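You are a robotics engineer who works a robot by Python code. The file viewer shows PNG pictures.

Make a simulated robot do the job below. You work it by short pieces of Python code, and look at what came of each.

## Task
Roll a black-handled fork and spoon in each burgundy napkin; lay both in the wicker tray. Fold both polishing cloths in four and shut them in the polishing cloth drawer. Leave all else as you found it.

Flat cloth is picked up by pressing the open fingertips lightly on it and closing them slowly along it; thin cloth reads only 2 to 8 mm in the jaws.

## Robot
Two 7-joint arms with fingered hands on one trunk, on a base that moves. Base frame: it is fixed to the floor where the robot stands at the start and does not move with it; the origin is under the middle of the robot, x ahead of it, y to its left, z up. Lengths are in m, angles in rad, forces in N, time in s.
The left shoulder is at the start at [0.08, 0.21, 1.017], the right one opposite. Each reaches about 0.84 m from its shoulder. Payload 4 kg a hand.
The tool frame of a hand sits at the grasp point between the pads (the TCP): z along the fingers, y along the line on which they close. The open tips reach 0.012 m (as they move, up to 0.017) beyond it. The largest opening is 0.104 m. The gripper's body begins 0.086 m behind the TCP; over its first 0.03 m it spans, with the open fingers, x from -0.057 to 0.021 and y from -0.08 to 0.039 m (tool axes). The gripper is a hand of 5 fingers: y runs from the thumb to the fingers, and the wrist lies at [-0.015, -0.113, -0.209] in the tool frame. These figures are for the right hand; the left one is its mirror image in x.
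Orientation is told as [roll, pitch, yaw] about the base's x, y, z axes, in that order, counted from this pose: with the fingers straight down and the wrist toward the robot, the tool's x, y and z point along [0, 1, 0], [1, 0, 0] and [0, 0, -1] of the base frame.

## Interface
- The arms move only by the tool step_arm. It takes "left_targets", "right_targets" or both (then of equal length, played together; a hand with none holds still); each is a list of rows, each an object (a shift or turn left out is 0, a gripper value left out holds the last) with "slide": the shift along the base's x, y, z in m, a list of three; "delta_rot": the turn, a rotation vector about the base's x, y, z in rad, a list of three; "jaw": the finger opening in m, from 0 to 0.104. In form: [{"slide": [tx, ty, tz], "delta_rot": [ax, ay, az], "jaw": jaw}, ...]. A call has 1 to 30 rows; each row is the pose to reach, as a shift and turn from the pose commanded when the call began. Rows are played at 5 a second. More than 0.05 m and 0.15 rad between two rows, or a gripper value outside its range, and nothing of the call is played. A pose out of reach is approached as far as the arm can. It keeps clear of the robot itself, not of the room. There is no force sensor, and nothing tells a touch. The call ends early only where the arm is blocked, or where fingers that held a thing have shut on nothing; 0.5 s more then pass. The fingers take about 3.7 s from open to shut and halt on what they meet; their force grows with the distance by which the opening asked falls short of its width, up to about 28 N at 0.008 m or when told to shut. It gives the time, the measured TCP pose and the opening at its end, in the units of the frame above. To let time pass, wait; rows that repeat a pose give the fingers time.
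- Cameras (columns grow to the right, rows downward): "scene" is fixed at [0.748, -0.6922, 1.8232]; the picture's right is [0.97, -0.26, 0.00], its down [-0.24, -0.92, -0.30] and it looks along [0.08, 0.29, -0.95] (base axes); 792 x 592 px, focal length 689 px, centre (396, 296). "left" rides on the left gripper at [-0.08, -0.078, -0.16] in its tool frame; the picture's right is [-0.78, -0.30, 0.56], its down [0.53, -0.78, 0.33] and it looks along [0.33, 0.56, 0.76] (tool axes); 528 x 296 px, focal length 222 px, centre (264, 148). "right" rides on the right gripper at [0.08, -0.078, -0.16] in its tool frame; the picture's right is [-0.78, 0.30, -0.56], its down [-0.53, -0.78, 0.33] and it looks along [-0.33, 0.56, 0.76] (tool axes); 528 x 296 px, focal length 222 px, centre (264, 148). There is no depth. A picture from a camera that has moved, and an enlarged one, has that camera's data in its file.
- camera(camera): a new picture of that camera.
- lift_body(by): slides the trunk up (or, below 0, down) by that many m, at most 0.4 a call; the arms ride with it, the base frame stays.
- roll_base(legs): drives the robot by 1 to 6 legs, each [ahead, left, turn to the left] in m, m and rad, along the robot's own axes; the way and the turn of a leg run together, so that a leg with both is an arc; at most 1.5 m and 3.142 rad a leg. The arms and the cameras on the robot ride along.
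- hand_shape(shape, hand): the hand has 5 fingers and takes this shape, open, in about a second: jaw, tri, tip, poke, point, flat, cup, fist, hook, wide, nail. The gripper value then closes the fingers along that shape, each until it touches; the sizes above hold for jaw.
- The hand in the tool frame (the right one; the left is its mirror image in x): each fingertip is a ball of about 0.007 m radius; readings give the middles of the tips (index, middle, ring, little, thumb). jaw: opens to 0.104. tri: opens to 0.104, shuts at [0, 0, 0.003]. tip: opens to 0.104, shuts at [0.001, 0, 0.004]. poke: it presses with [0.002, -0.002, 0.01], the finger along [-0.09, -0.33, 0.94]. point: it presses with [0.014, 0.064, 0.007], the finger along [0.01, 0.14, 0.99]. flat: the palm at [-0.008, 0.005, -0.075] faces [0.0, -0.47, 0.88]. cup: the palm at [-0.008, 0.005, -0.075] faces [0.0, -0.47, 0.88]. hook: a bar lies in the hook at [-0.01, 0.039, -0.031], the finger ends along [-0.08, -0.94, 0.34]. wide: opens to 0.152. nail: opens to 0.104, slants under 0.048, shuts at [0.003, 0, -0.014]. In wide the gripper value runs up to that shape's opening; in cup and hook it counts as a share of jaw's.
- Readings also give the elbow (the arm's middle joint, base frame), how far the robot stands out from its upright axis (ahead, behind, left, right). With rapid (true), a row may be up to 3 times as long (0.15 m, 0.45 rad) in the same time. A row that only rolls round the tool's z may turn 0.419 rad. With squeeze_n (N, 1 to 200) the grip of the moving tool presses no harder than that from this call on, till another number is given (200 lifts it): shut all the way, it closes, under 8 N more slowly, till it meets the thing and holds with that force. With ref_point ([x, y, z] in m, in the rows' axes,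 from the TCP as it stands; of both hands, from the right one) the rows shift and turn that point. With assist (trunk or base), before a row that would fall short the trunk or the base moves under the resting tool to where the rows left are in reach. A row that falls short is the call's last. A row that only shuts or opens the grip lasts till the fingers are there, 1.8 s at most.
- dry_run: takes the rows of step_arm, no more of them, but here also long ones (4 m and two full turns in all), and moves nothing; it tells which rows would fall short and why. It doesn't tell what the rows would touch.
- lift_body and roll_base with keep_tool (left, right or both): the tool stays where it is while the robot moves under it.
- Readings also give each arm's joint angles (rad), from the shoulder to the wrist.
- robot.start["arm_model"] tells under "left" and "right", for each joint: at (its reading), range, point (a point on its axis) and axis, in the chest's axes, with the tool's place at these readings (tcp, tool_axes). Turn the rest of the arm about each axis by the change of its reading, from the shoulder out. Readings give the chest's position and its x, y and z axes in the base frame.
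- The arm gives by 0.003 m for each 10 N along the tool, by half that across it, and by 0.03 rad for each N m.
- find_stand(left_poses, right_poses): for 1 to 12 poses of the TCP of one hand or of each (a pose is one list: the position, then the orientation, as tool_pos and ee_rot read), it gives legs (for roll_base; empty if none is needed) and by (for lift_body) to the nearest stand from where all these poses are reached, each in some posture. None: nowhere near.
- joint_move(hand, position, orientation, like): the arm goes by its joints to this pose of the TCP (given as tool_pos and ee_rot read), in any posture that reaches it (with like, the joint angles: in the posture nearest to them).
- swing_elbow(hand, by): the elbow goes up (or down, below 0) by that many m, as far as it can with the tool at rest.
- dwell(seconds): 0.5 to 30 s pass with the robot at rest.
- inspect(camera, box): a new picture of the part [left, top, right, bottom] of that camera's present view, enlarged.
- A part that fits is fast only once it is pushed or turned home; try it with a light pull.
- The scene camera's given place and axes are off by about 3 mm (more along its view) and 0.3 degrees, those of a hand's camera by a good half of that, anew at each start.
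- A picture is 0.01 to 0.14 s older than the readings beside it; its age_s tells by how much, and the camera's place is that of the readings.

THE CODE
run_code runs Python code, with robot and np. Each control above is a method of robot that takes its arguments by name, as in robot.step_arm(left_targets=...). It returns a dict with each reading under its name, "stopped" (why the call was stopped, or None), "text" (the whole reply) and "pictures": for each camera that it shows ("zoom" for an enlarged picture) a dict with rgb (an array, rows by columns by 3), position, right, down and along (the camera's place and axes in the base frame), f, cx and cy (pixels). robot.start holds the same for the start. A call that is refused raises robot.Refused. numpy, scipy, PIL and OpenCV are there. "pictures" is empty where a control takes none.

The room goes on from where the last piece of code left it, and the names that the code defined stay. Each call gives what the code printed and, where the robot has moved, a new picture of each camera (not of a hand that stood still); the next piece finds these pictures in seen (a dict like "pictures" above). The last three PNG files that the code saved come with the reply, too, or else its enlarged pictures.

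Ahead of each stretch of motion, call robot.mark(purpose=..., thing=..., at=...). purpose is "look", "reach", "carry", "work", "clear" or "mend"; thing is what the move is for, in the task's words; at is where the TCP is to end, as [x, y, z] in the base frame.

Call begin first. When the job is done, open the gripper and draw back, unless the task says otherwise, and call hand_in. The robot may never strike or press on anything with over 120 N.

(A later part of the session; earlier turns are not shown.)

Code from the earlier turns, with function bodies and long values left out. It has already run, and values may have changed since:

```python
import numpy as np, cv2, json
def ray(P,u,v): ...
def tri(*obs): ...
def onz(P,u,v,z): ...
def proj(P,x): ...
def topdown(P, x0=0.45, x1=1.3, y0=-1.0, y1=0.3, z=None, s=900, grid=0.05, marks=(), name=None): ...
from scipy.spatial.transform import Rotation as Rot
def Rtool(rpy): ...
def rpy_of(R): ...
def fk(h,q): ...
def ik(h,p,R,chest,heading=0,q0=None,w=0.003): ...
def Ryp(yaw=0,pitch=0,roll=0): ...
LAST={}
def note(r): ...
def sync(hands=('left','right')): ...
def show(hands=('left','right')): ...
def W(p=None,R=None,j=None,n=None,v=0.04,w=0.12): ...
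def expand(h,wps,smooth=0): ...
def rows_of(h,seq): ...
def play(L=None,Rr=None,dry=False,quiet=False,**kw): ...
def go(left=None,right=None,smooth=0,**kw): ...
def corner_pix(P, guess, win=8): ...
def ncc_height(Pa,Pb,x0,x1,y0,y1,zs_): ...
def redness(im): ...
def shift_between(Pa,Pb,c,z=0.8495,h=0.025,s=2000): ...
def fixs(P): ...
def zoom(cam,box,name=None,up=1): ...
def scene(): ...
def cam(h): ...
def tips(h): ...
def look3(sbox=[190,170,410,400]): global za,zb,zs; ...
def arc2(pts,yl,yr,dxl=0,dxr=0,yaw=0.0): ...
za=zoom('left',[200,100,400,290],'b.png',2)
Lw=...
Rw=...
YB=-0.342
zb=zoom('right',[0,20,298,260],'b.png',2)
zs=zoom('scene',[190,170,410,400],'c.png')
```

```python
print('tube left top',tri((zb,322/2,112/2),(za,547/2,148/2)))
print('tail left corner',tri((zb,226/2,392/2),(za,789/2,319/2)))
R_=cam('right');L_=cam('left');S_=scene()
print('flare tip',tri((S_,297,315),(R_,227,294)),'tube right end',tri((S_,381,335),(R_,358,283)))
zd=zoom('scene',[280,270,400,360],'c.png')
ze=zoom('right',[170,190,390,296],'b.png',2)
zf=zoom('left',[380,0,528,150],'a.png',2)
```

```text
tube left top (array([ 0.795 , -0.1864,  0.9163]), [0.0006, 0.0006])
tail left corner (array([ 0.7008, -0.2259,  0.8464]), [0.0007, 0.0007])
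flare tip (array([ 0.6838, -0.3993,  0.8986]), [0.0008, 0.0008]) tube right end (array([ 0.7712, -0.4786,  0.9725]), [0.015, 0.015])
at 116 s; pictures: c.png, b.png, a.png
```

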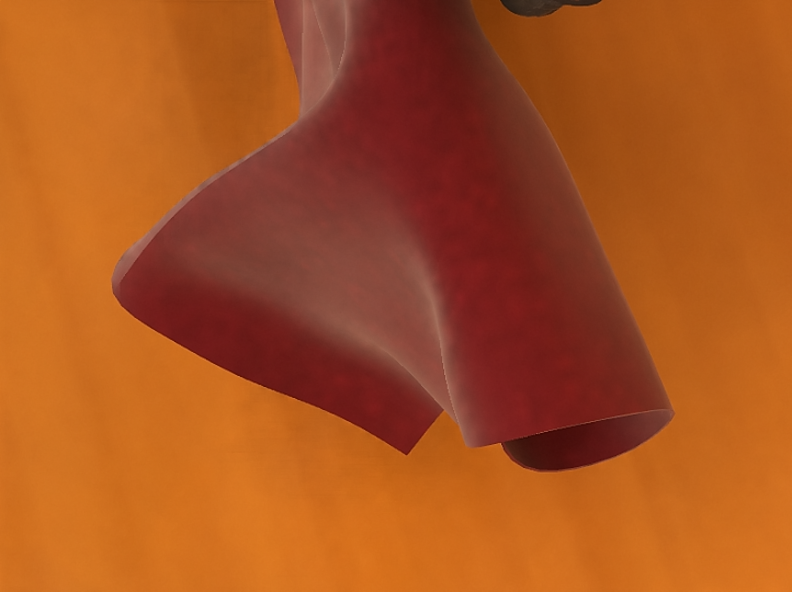

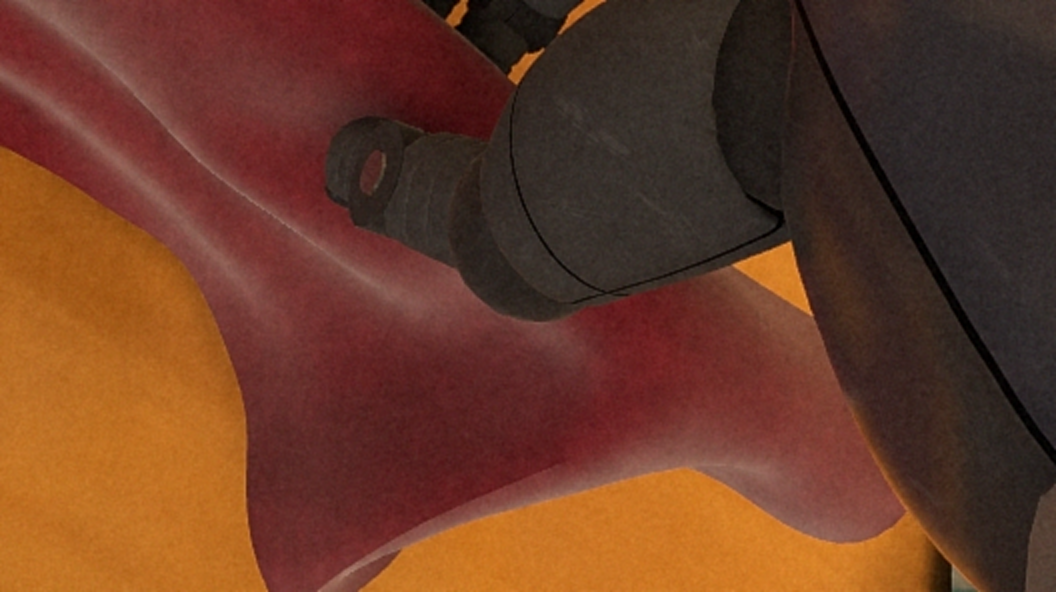

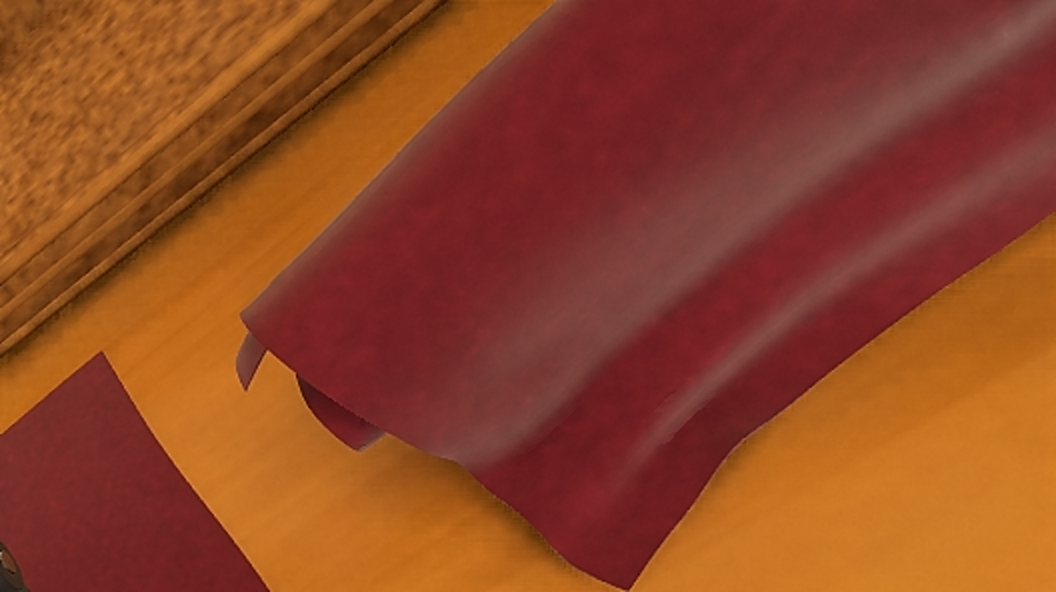

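```python
def Rw_(yaw,pitch,rollw): return Rot.from_euler('x',rollw).as_matrix()@Ryp(yaw,pitch)
go(right=[W((0.765,YB,0.985),Rw_(0.2,0.4,0.25),n=4)])
print(tips('right'),LAST['right_joint angles'])
look3([230,130,430,380])
```

```text
t 117.0 stopped None
right [ 0.7655 -0.3413  0.985 ] [0.26  0.335 0.295] gap 0.0077 err mm [0.5 0.7 0. ] elbow [0.529, -0.601, 1.101]
[[ 0.7762 -0.3319  0.9776]
 [ 0.773  -0.3478  0.973 ]
 [ 0.7751 -0.3671  0.9767]
 [ 0.7833 -0.383   0.9842]
 [ 0.747  -0.3429  0.9882]] [0.187, 1.068, -0.857, 1.147, 0.855, -1.522, 0.497]
at 119 s; pictures: scene, right, a.png, b.png, c.png
```

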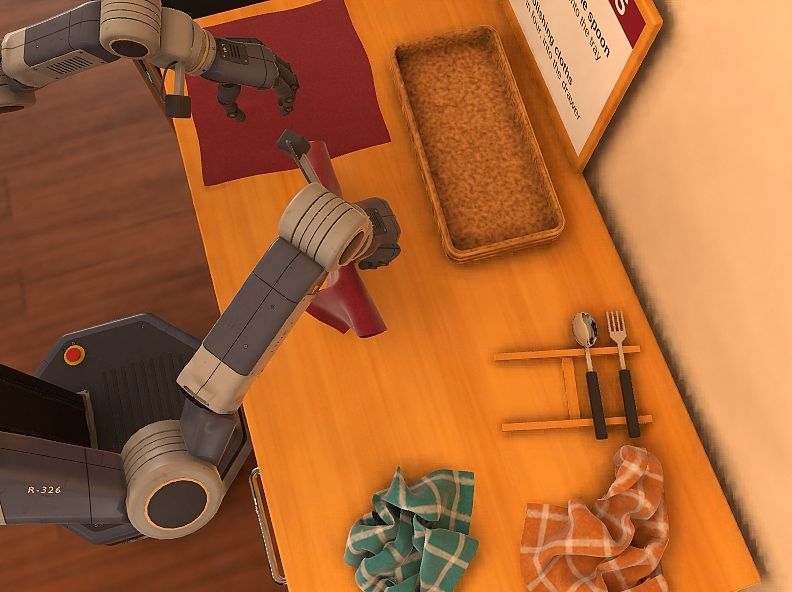

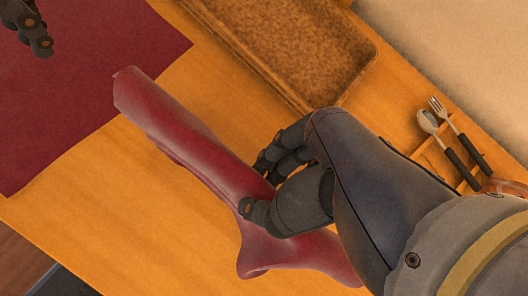

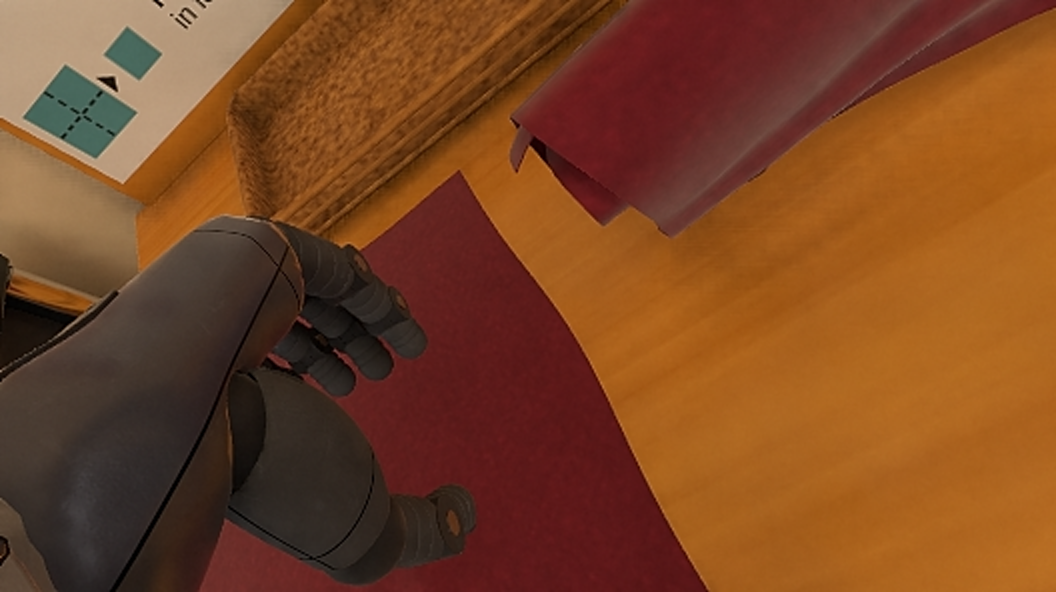

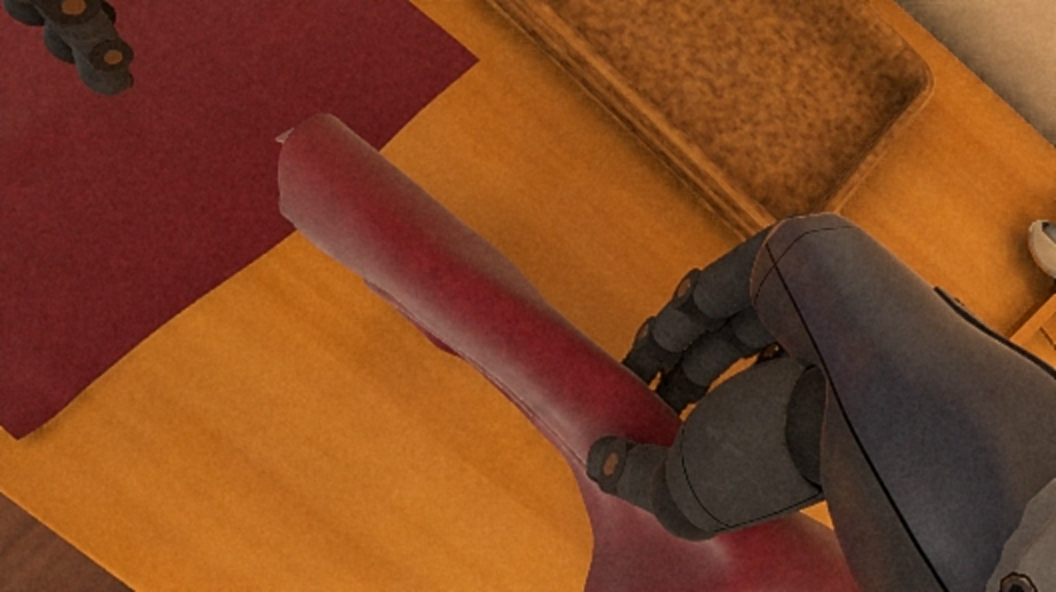

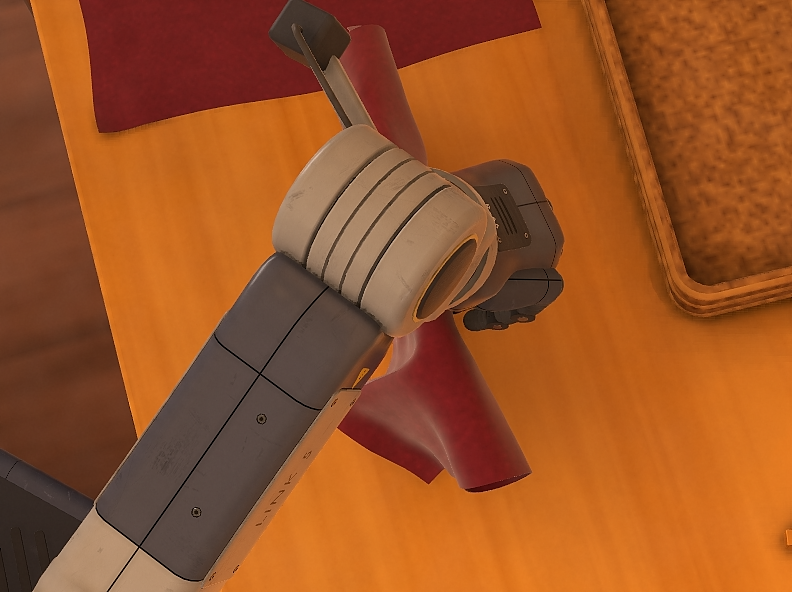

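```python
robot.mark(purpose='work',thing='burgundy napkin with fork and spoon',at=[0.685,YB,0.885])
go(right=[W((0.80,YB,0.985),n=1),W((0.815,YB,0.97),n=1),W((0.805,YB,0.945),n=2),W((0.765,YB,0.92),n=3),W((0.72,YB,0.90),Rw_(0.2,0.45,0.2),n=3),W((0.69,YB,0.89),Rw_(0.2,0.5,0.15),n=3)],smooth=1)
print(tips('right'),LAST['right_joint angles'])
look3()
```

```text
t 122.2 stopped None
right [ 0.6898 -0.3412  0.89  ] [0.168 0.466 0.281] gap 0.0076 err mm [-0.2  0.8  0. ] elbow [0.49, -0.604, 1.052]
[[ 0.6995 -0.3326  0.8805]
 [ 0.6962 -0.349   0.8782]
 [ 0.6992 -0.3676  0.8838]
 [ 0.7086 -0.3824  0.8923]
 [ 0.6718 -0.3427  0.8953]] [0.22, 0.857, -1.0, 1.267, 0.735, -1.536, 0.576]
at 122 s; pictures: scene, right, a.png, b.png, c.png
```

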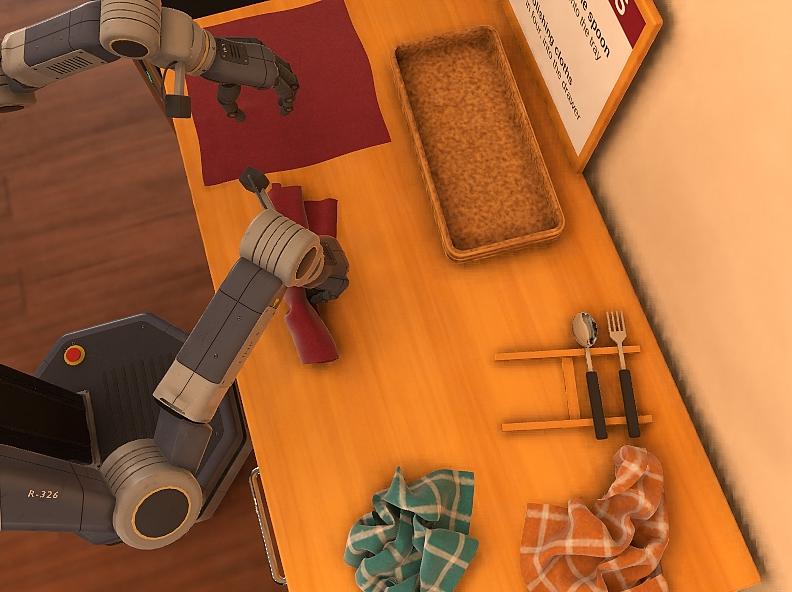

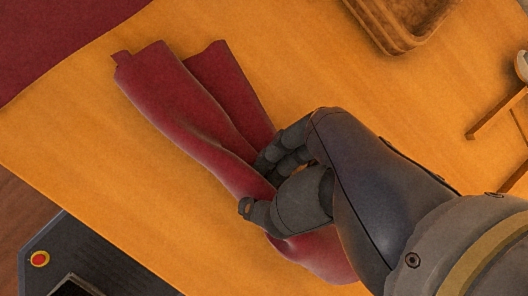

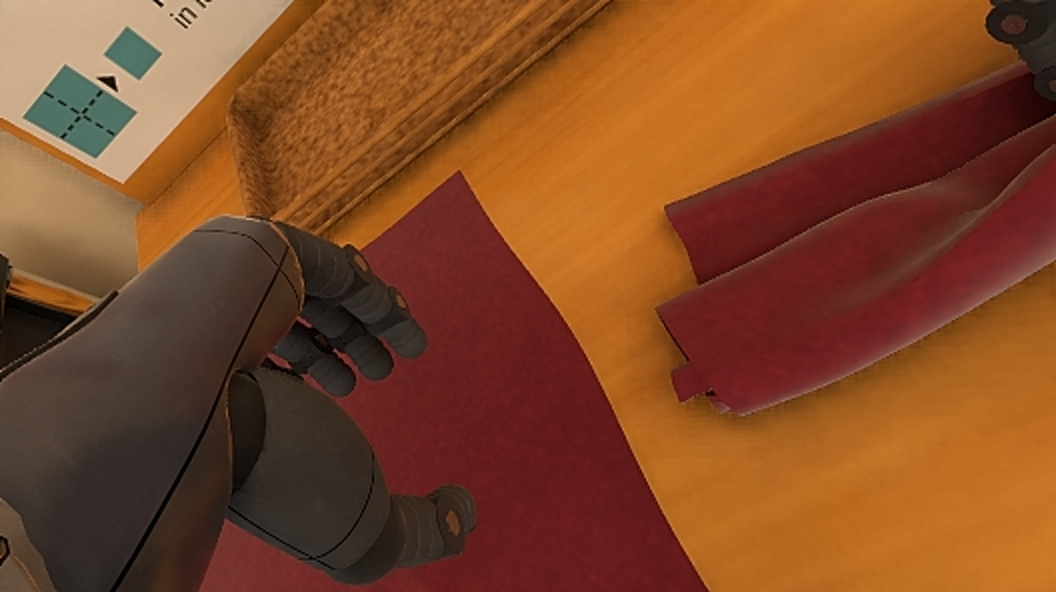

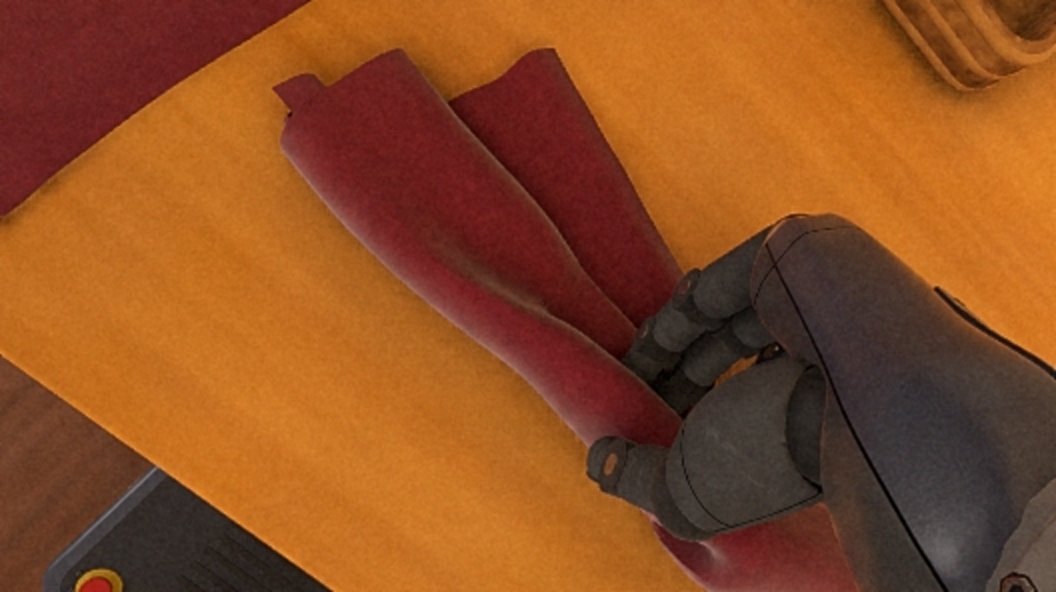

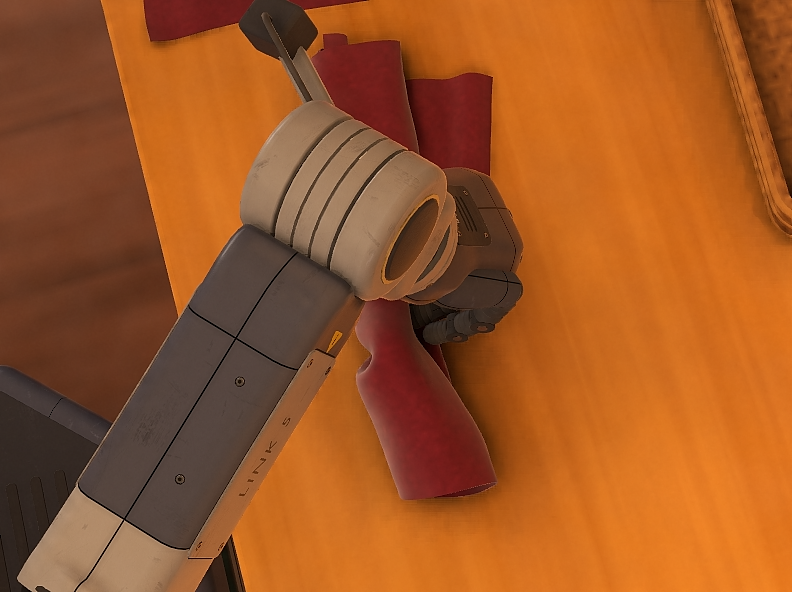

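```python
go(right=[W((0.712,YB,0.892),Rw_(0.17,0.6,0.1),n=2),W((0.732,YB,0.885),Rw_(0.12,0.68,0.05),n=2),W((0.742,YB,0.877),Rw_(0.1,0.72,0.0),n=2)])
print(tips('right'),LAST['right_joint angles'])
look3()
```

```text
t 124.0 stopped None
right [ 0.742  -0.3409  0.8765] [0.002 0.721 0.105] gap 0.0074 err mm [ 0.   1.1 -0.5] elbow [0.546, -0.522, 1.122]
[[ 0.7488 -0.335   0.8655]
 [ 0.7451 -0.3512  0.8653]
 [ 0.7479 -0.3687  0.8728]
 [ 0.7583 -0.3827  0.8825]
 [ 0.7257 -0.3405  0.8855]] [-0.119, 1.145, -0.918, 0.52, 0.846, -1.552, 0.45]
at 126 s; pictures: scene, right, a.png, b.png, c.png
```

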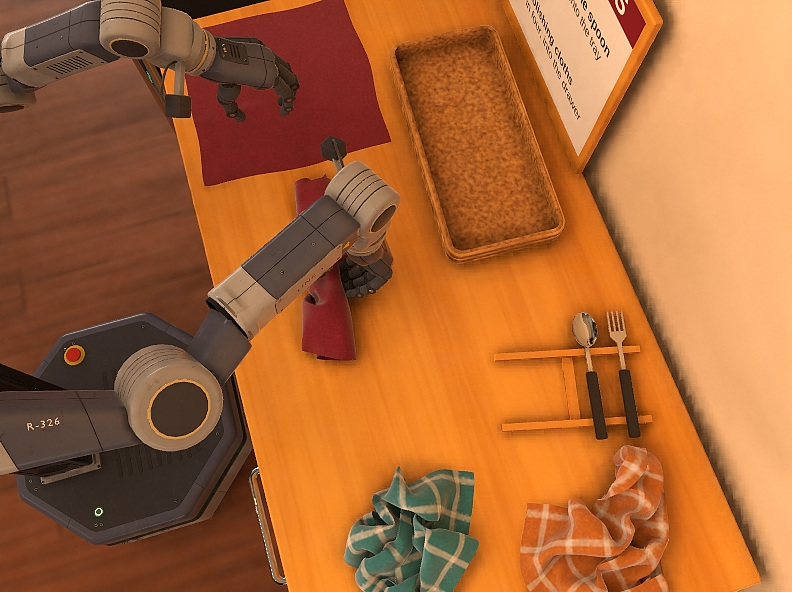

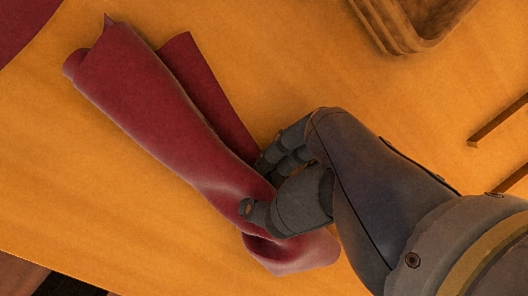

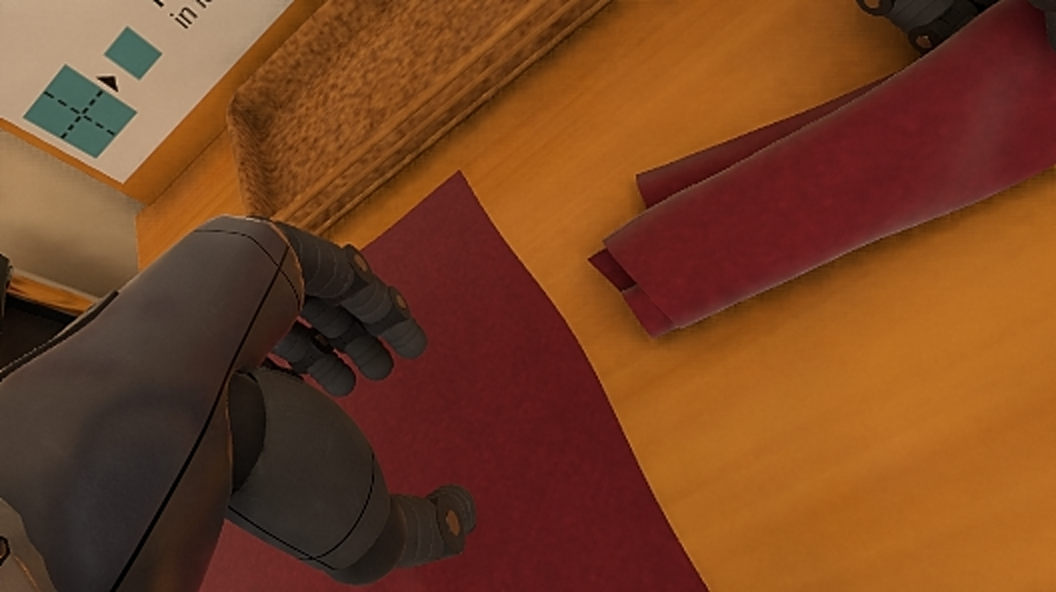

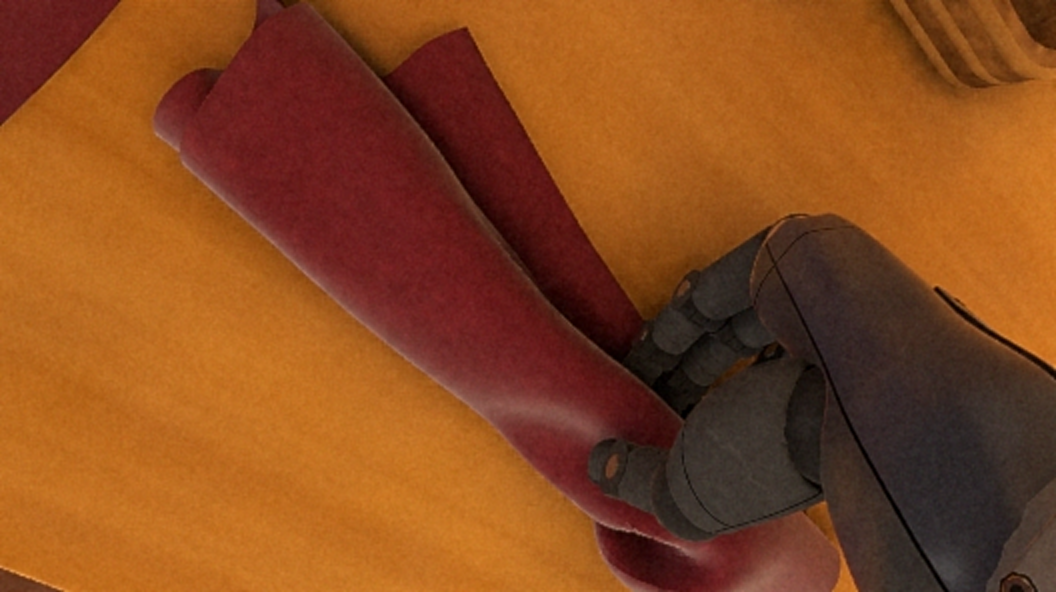

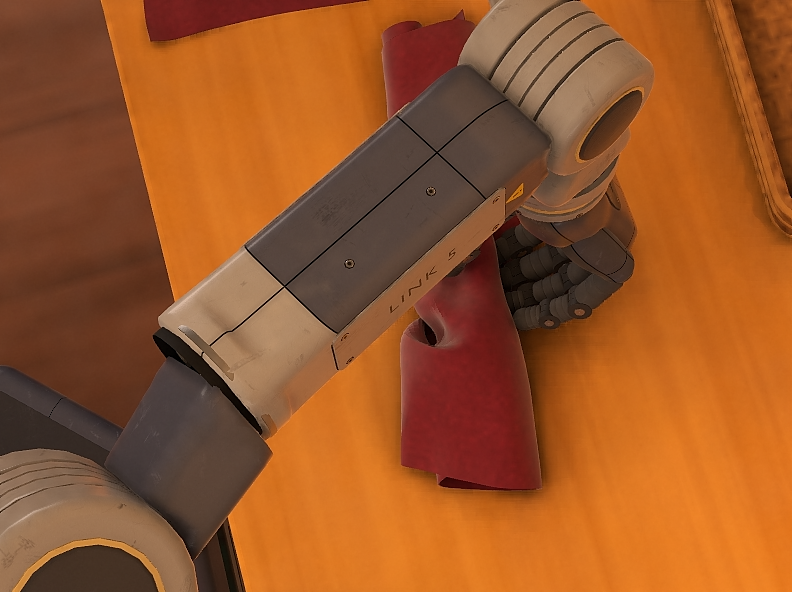

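```python
robot.mark(purpose='clear',thing='burgundy napkin with fork and spoon',at=[0.76,-0.44,0.96])
go(right=[W((0.747,YB,0.879),None,0.03,n=4),W((0.765,YB,0.880),Ryp(0.08,0.6),0.04,n=3),W((0.785,YB,0.89),Ryp(0.05,0.45),0.045,n=2),W((0.785,YB-0.03,0.935),Ryp(0.03,0.25),0.055,n=2),W((0.75,-0.50,0.95),Ryp(0.03,0.0),0.06,n=4)])
look3()
topdown(zs,0.62,0.86,-0.52,-0.14,z=0.862,s=2600,grid=0.02,name='c.png');
```

```text
t 129.3 stopped None
right [ 0.7508 -0.4996  0.9498] [-0.002  0.     0.035] gap 0.0581 err mm [ 0.8  0.4 -0.2] elbow [0.423, -0.696, 1.041]
at 129 s; pictures: scene, right, a.png, b.png, c.png
```

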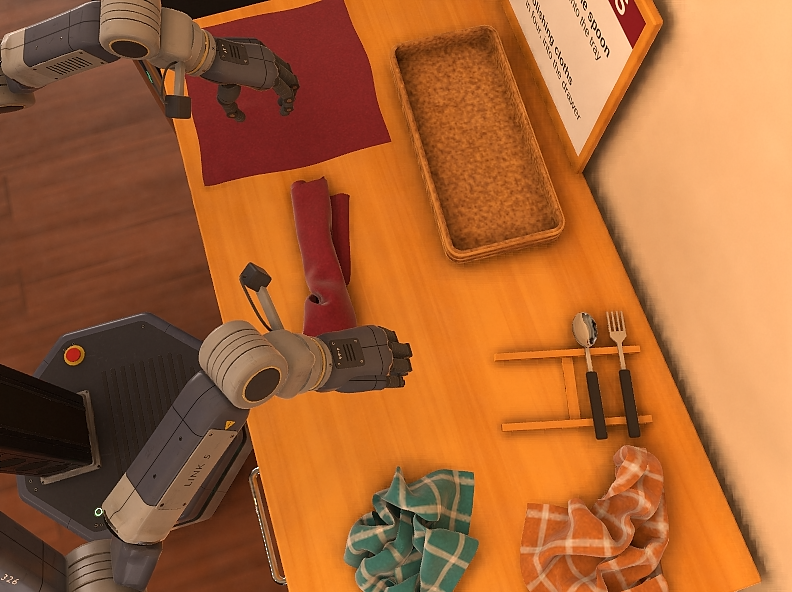

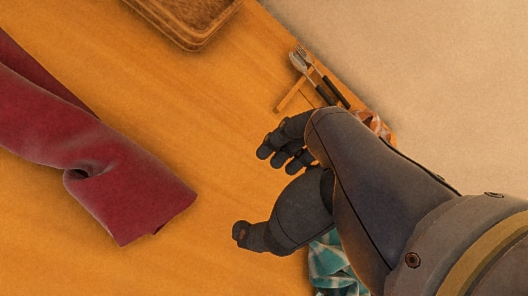

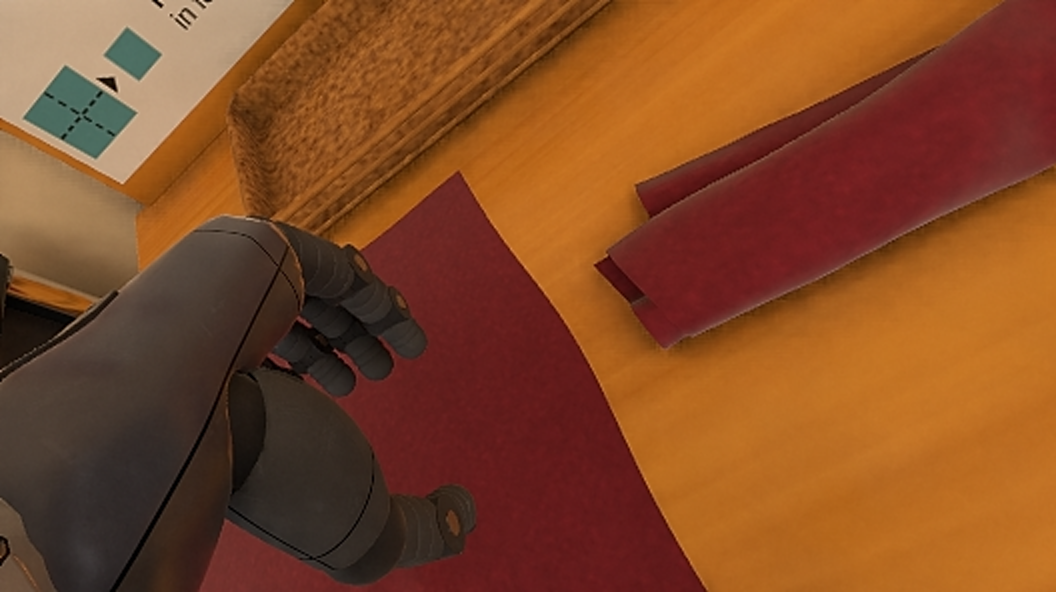

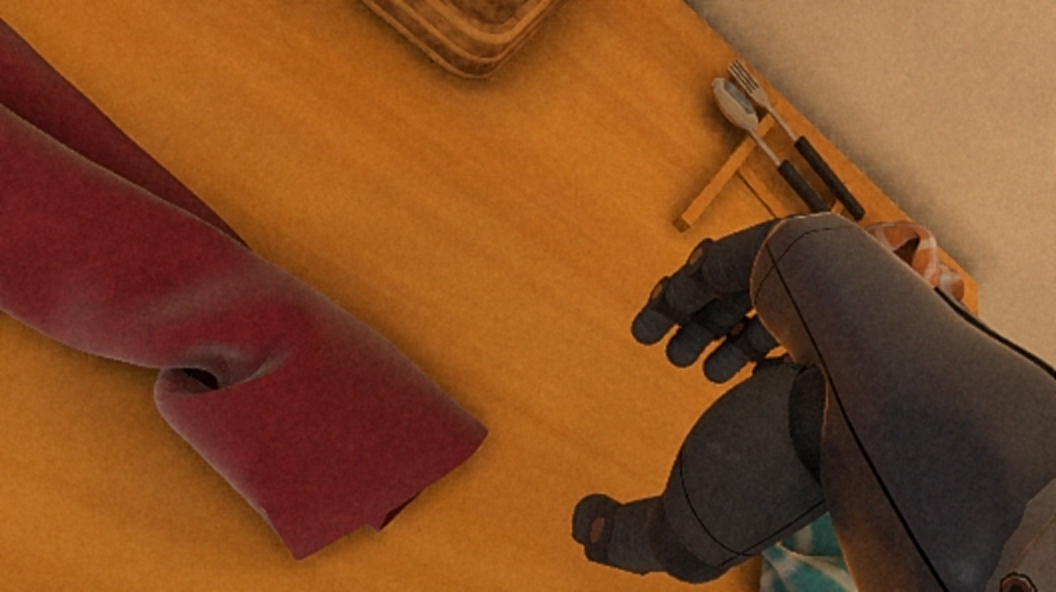

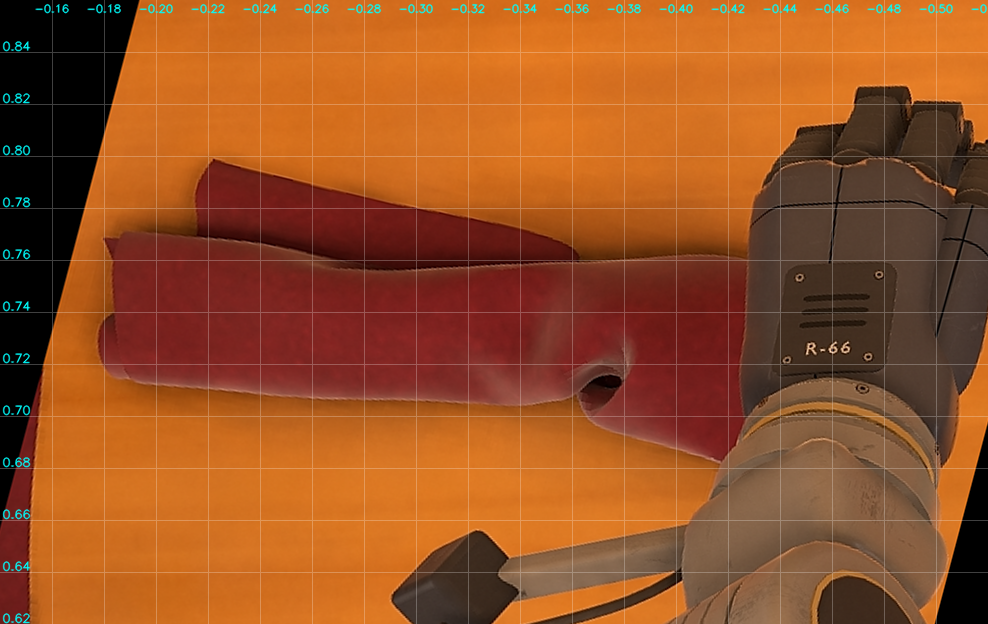

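```python
zb=zoom('right',[30,120,210,260],'a.png',2)
topdown(cam('right'),0.62,0.86,-0.52,-0.26,z=0.86,s=3000,grid=0.02,name='b.png');
zd=zoom('scene',[285,260,365,340],'c.png')
```

```text
at 129 s; pictures: a.png, b.png, c.png
```

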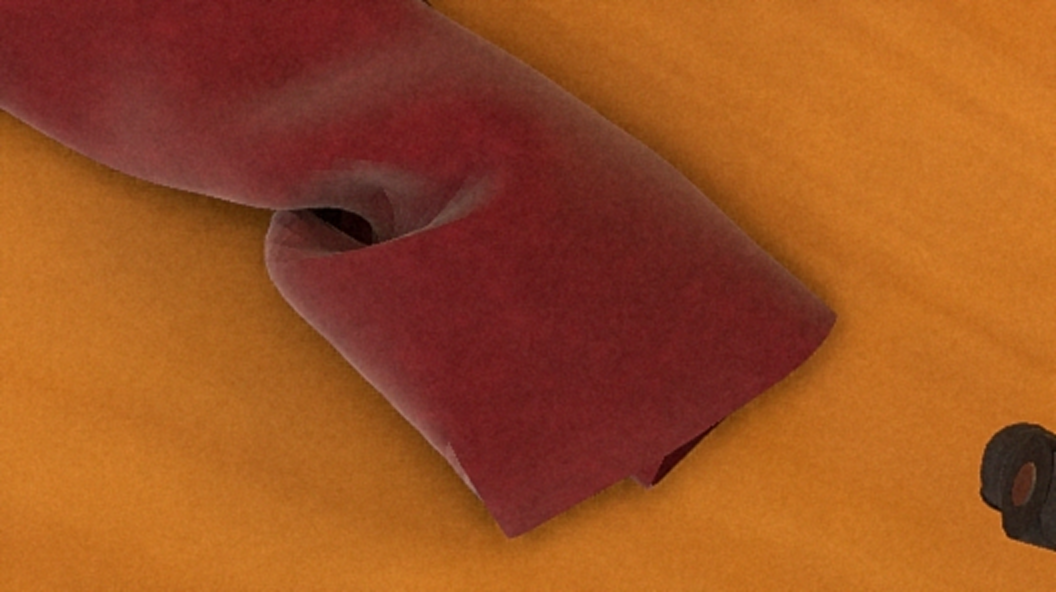

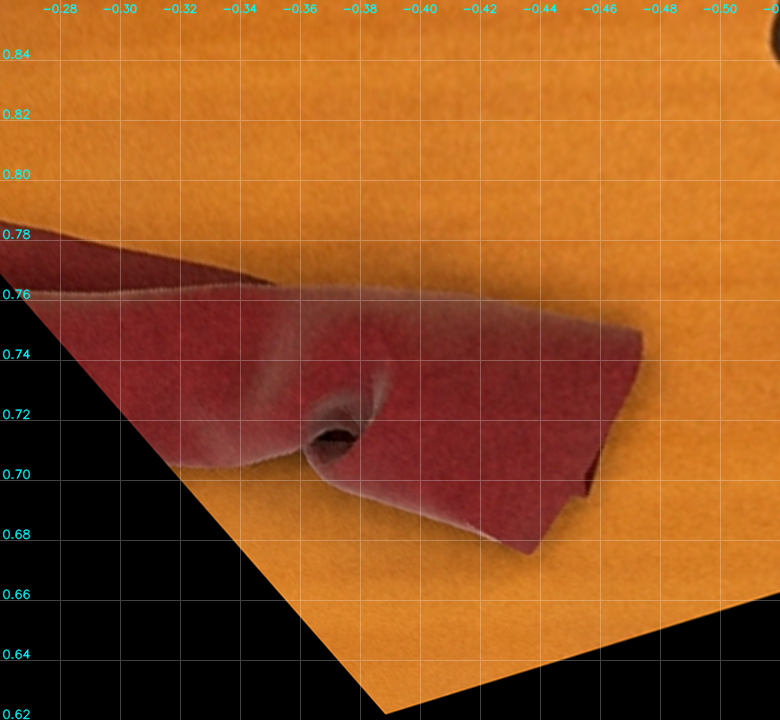

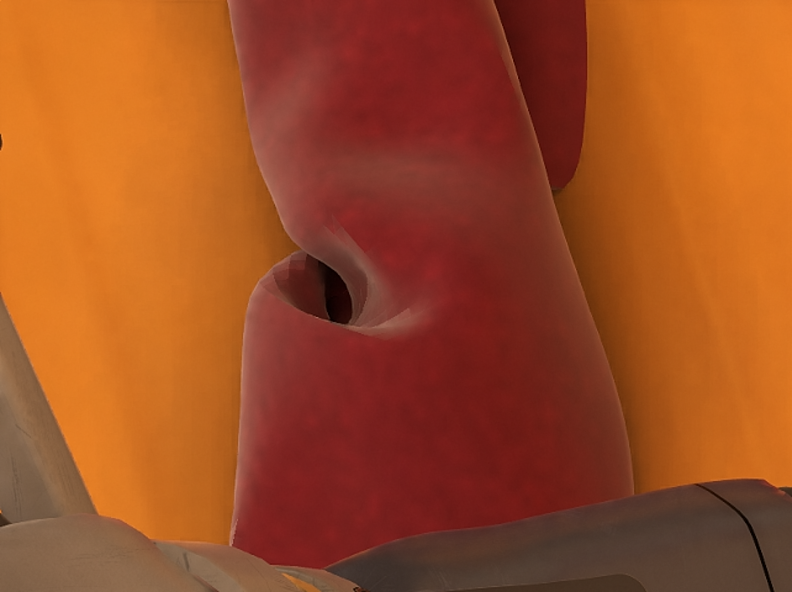

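```python
robot.mark(purpose='reach',thing='burgundy napkin with fork and spoon',at=[0.733,-0.44,0.866])
pL=np.array([0.741,-0.212,0.8655]);pR=np.array([0.734,-0.44,0.8655])
go([W(pL+[0,0.01,0.05],Ryp(-0.05,0),0.068,n=4),W(pL,n=4)],[W(pR+[0,-0.005,0.05],Ryp(-0.2,0),0.056,n=4),W(pR,n=4)],smooth=1)
robot.mark(purpose='work',thing='burgundy napkin with fork and spoon',at=[0.72,-0.44,0.865])
go([W(pL+[-0.003,0,0],None,0.0,n=12),W(n=2)],[W(pR+[-0.012,0.002,0],None,0.0,n=12),W(n=2)],squeeze_n=12)
print(tips('left'),tips('right'),sep='\n')
look3()
```

```text
t 131.4 stopped None
left [ 0.7411 -0.2115  0.865 ] [ 0.002  0.002 -0.049] gap 0.0652 err mm [ 0.1  0.5 -0.5] elbow [0.387, -0.026, 1.001]
right [ 0.734  -0.4402  0.8659] [ 0.     0.002 -0.196] gap 0.056 err mm [ 0.  -0.2  0.4] elbow [0.418, -0.648, 1.012]
t 134.7 stopped None
left [ 0.7378 -0.2116  0.8662] [ 0.002  0.002 -0.047] gap 0.0092 err mm [-0.2  0.4  0.7] elbow [0.384, -0.026, 1.0]
right [ 0.7226 -0.4379  0.8661] [ 0.     0.002 -0.197] gap 0.0101 err mm [0.6 0.1 0.6] elbow [0.41, -0.647, 1.007]
[[ 0.7484 -0.2183  0.8619]
 [ 0.75   -0.2002  0.8635]
 [ 0.7467 -0.1844  0.8659]
 [ 0.7493 -0.1693  0.879 ]
 [ 0.7321 -0.2132  0.8657]]
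[[ 0.7348 -0.4339  0.8627]
 [ 0.7309 -0.4509  0.8626]
 [ 0.7248 -0.4661  0.8654]
 [ 0.7241 -0.4812  0.8782]
 [ 0.7193 -0.4362  0.8662]]
at 135 s; pictures: scene, right, left, a.png, b.png, c.png
```

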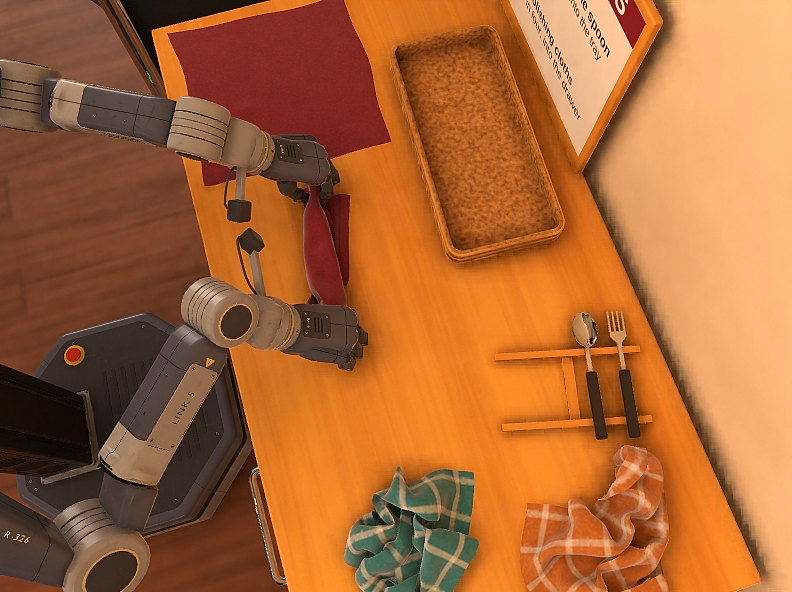

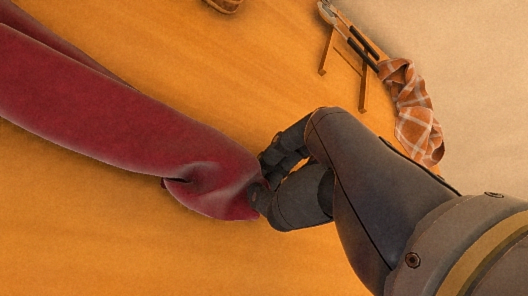

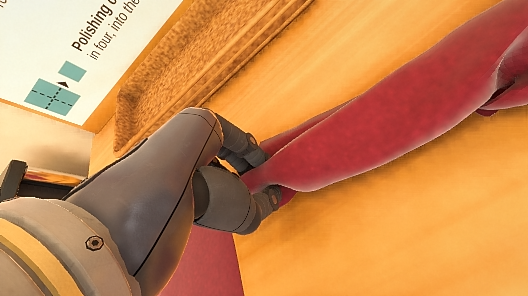

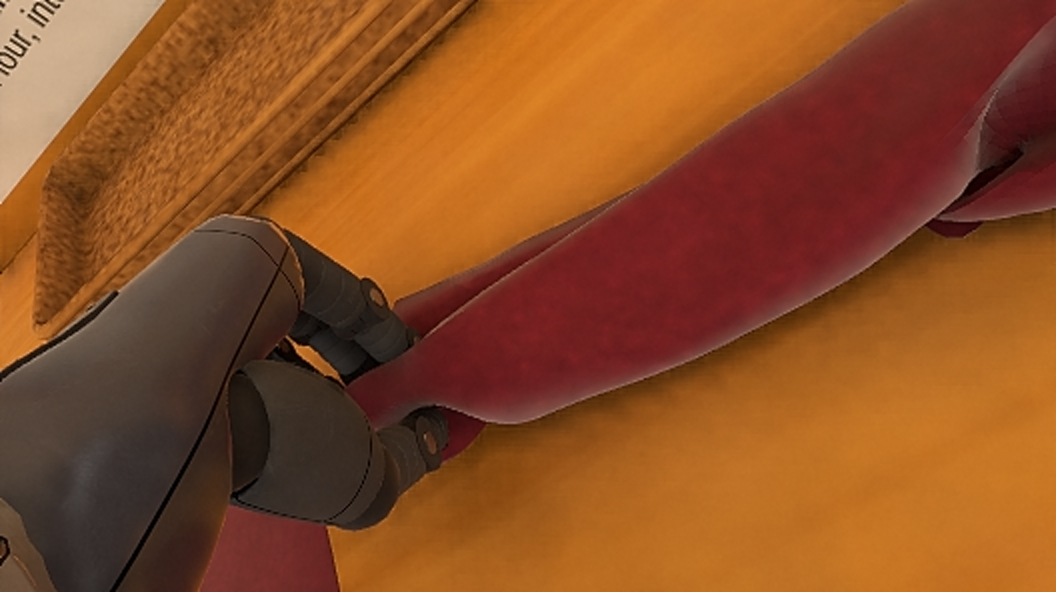

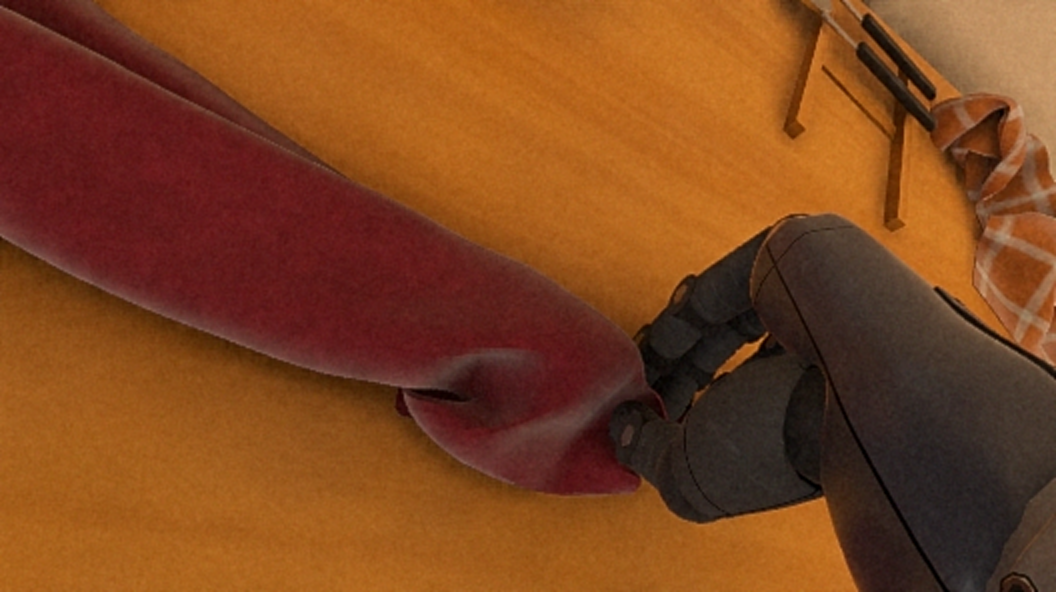

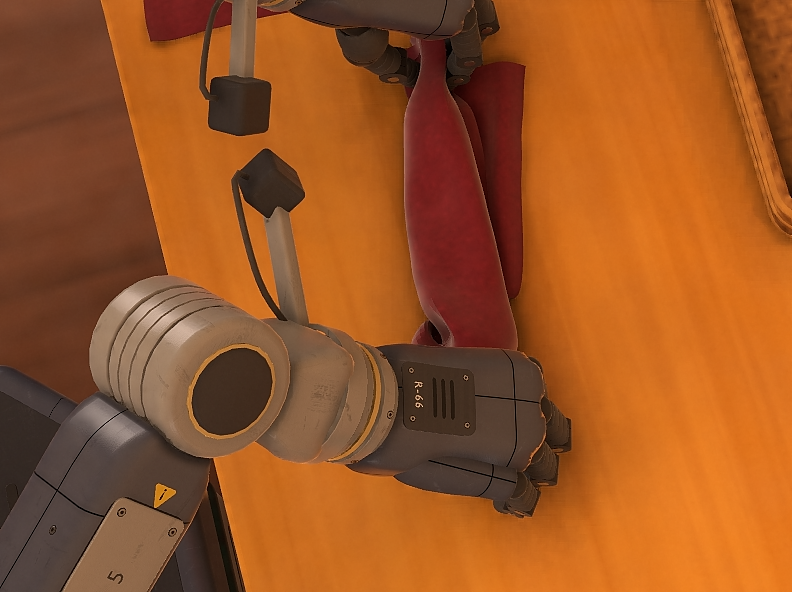

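```python
robot.mark(purpose='work',thing='burgundy napkin with fork and spoon',at=[0.75,-0.45,0.96])
go([W((0.739,-0.211,0.885),Ryp(-0.05,0),n=2),W((0.745,-0.209,0.92),Ryp(-0.05,0),n=3),W((0.76,-0.208,0.96),None,n=3)],
   [W((0.732,-0.441,0.885),Ryp(-0.05,0),n=2),W((0.745,-0.446,0.92),Ryp(0.1,0),n=3),W((0.76,-0.448,0.96),Ryp(0.15,0),n=3)])
look3([230,130,430,380])
```

```text
t 136.9 stopped None
left [ 0.7602 -0.2081  0.9596] [ 0.002  0.004 -0.049] gap 0.0059 err mm [ 0.2 -0.1 -0.4] elbow [0.439, -0.013, 1.039]
right [ 0.7605 -0.4475  0.9603] [0.004 0.003 0.154] gap 0.0085 err mm [0.5 0.5 0.3] elbow [0.457, -0.683, 1.058]
at 138 s; pictures: scene, right, left, a.png, b.png, c.png
```

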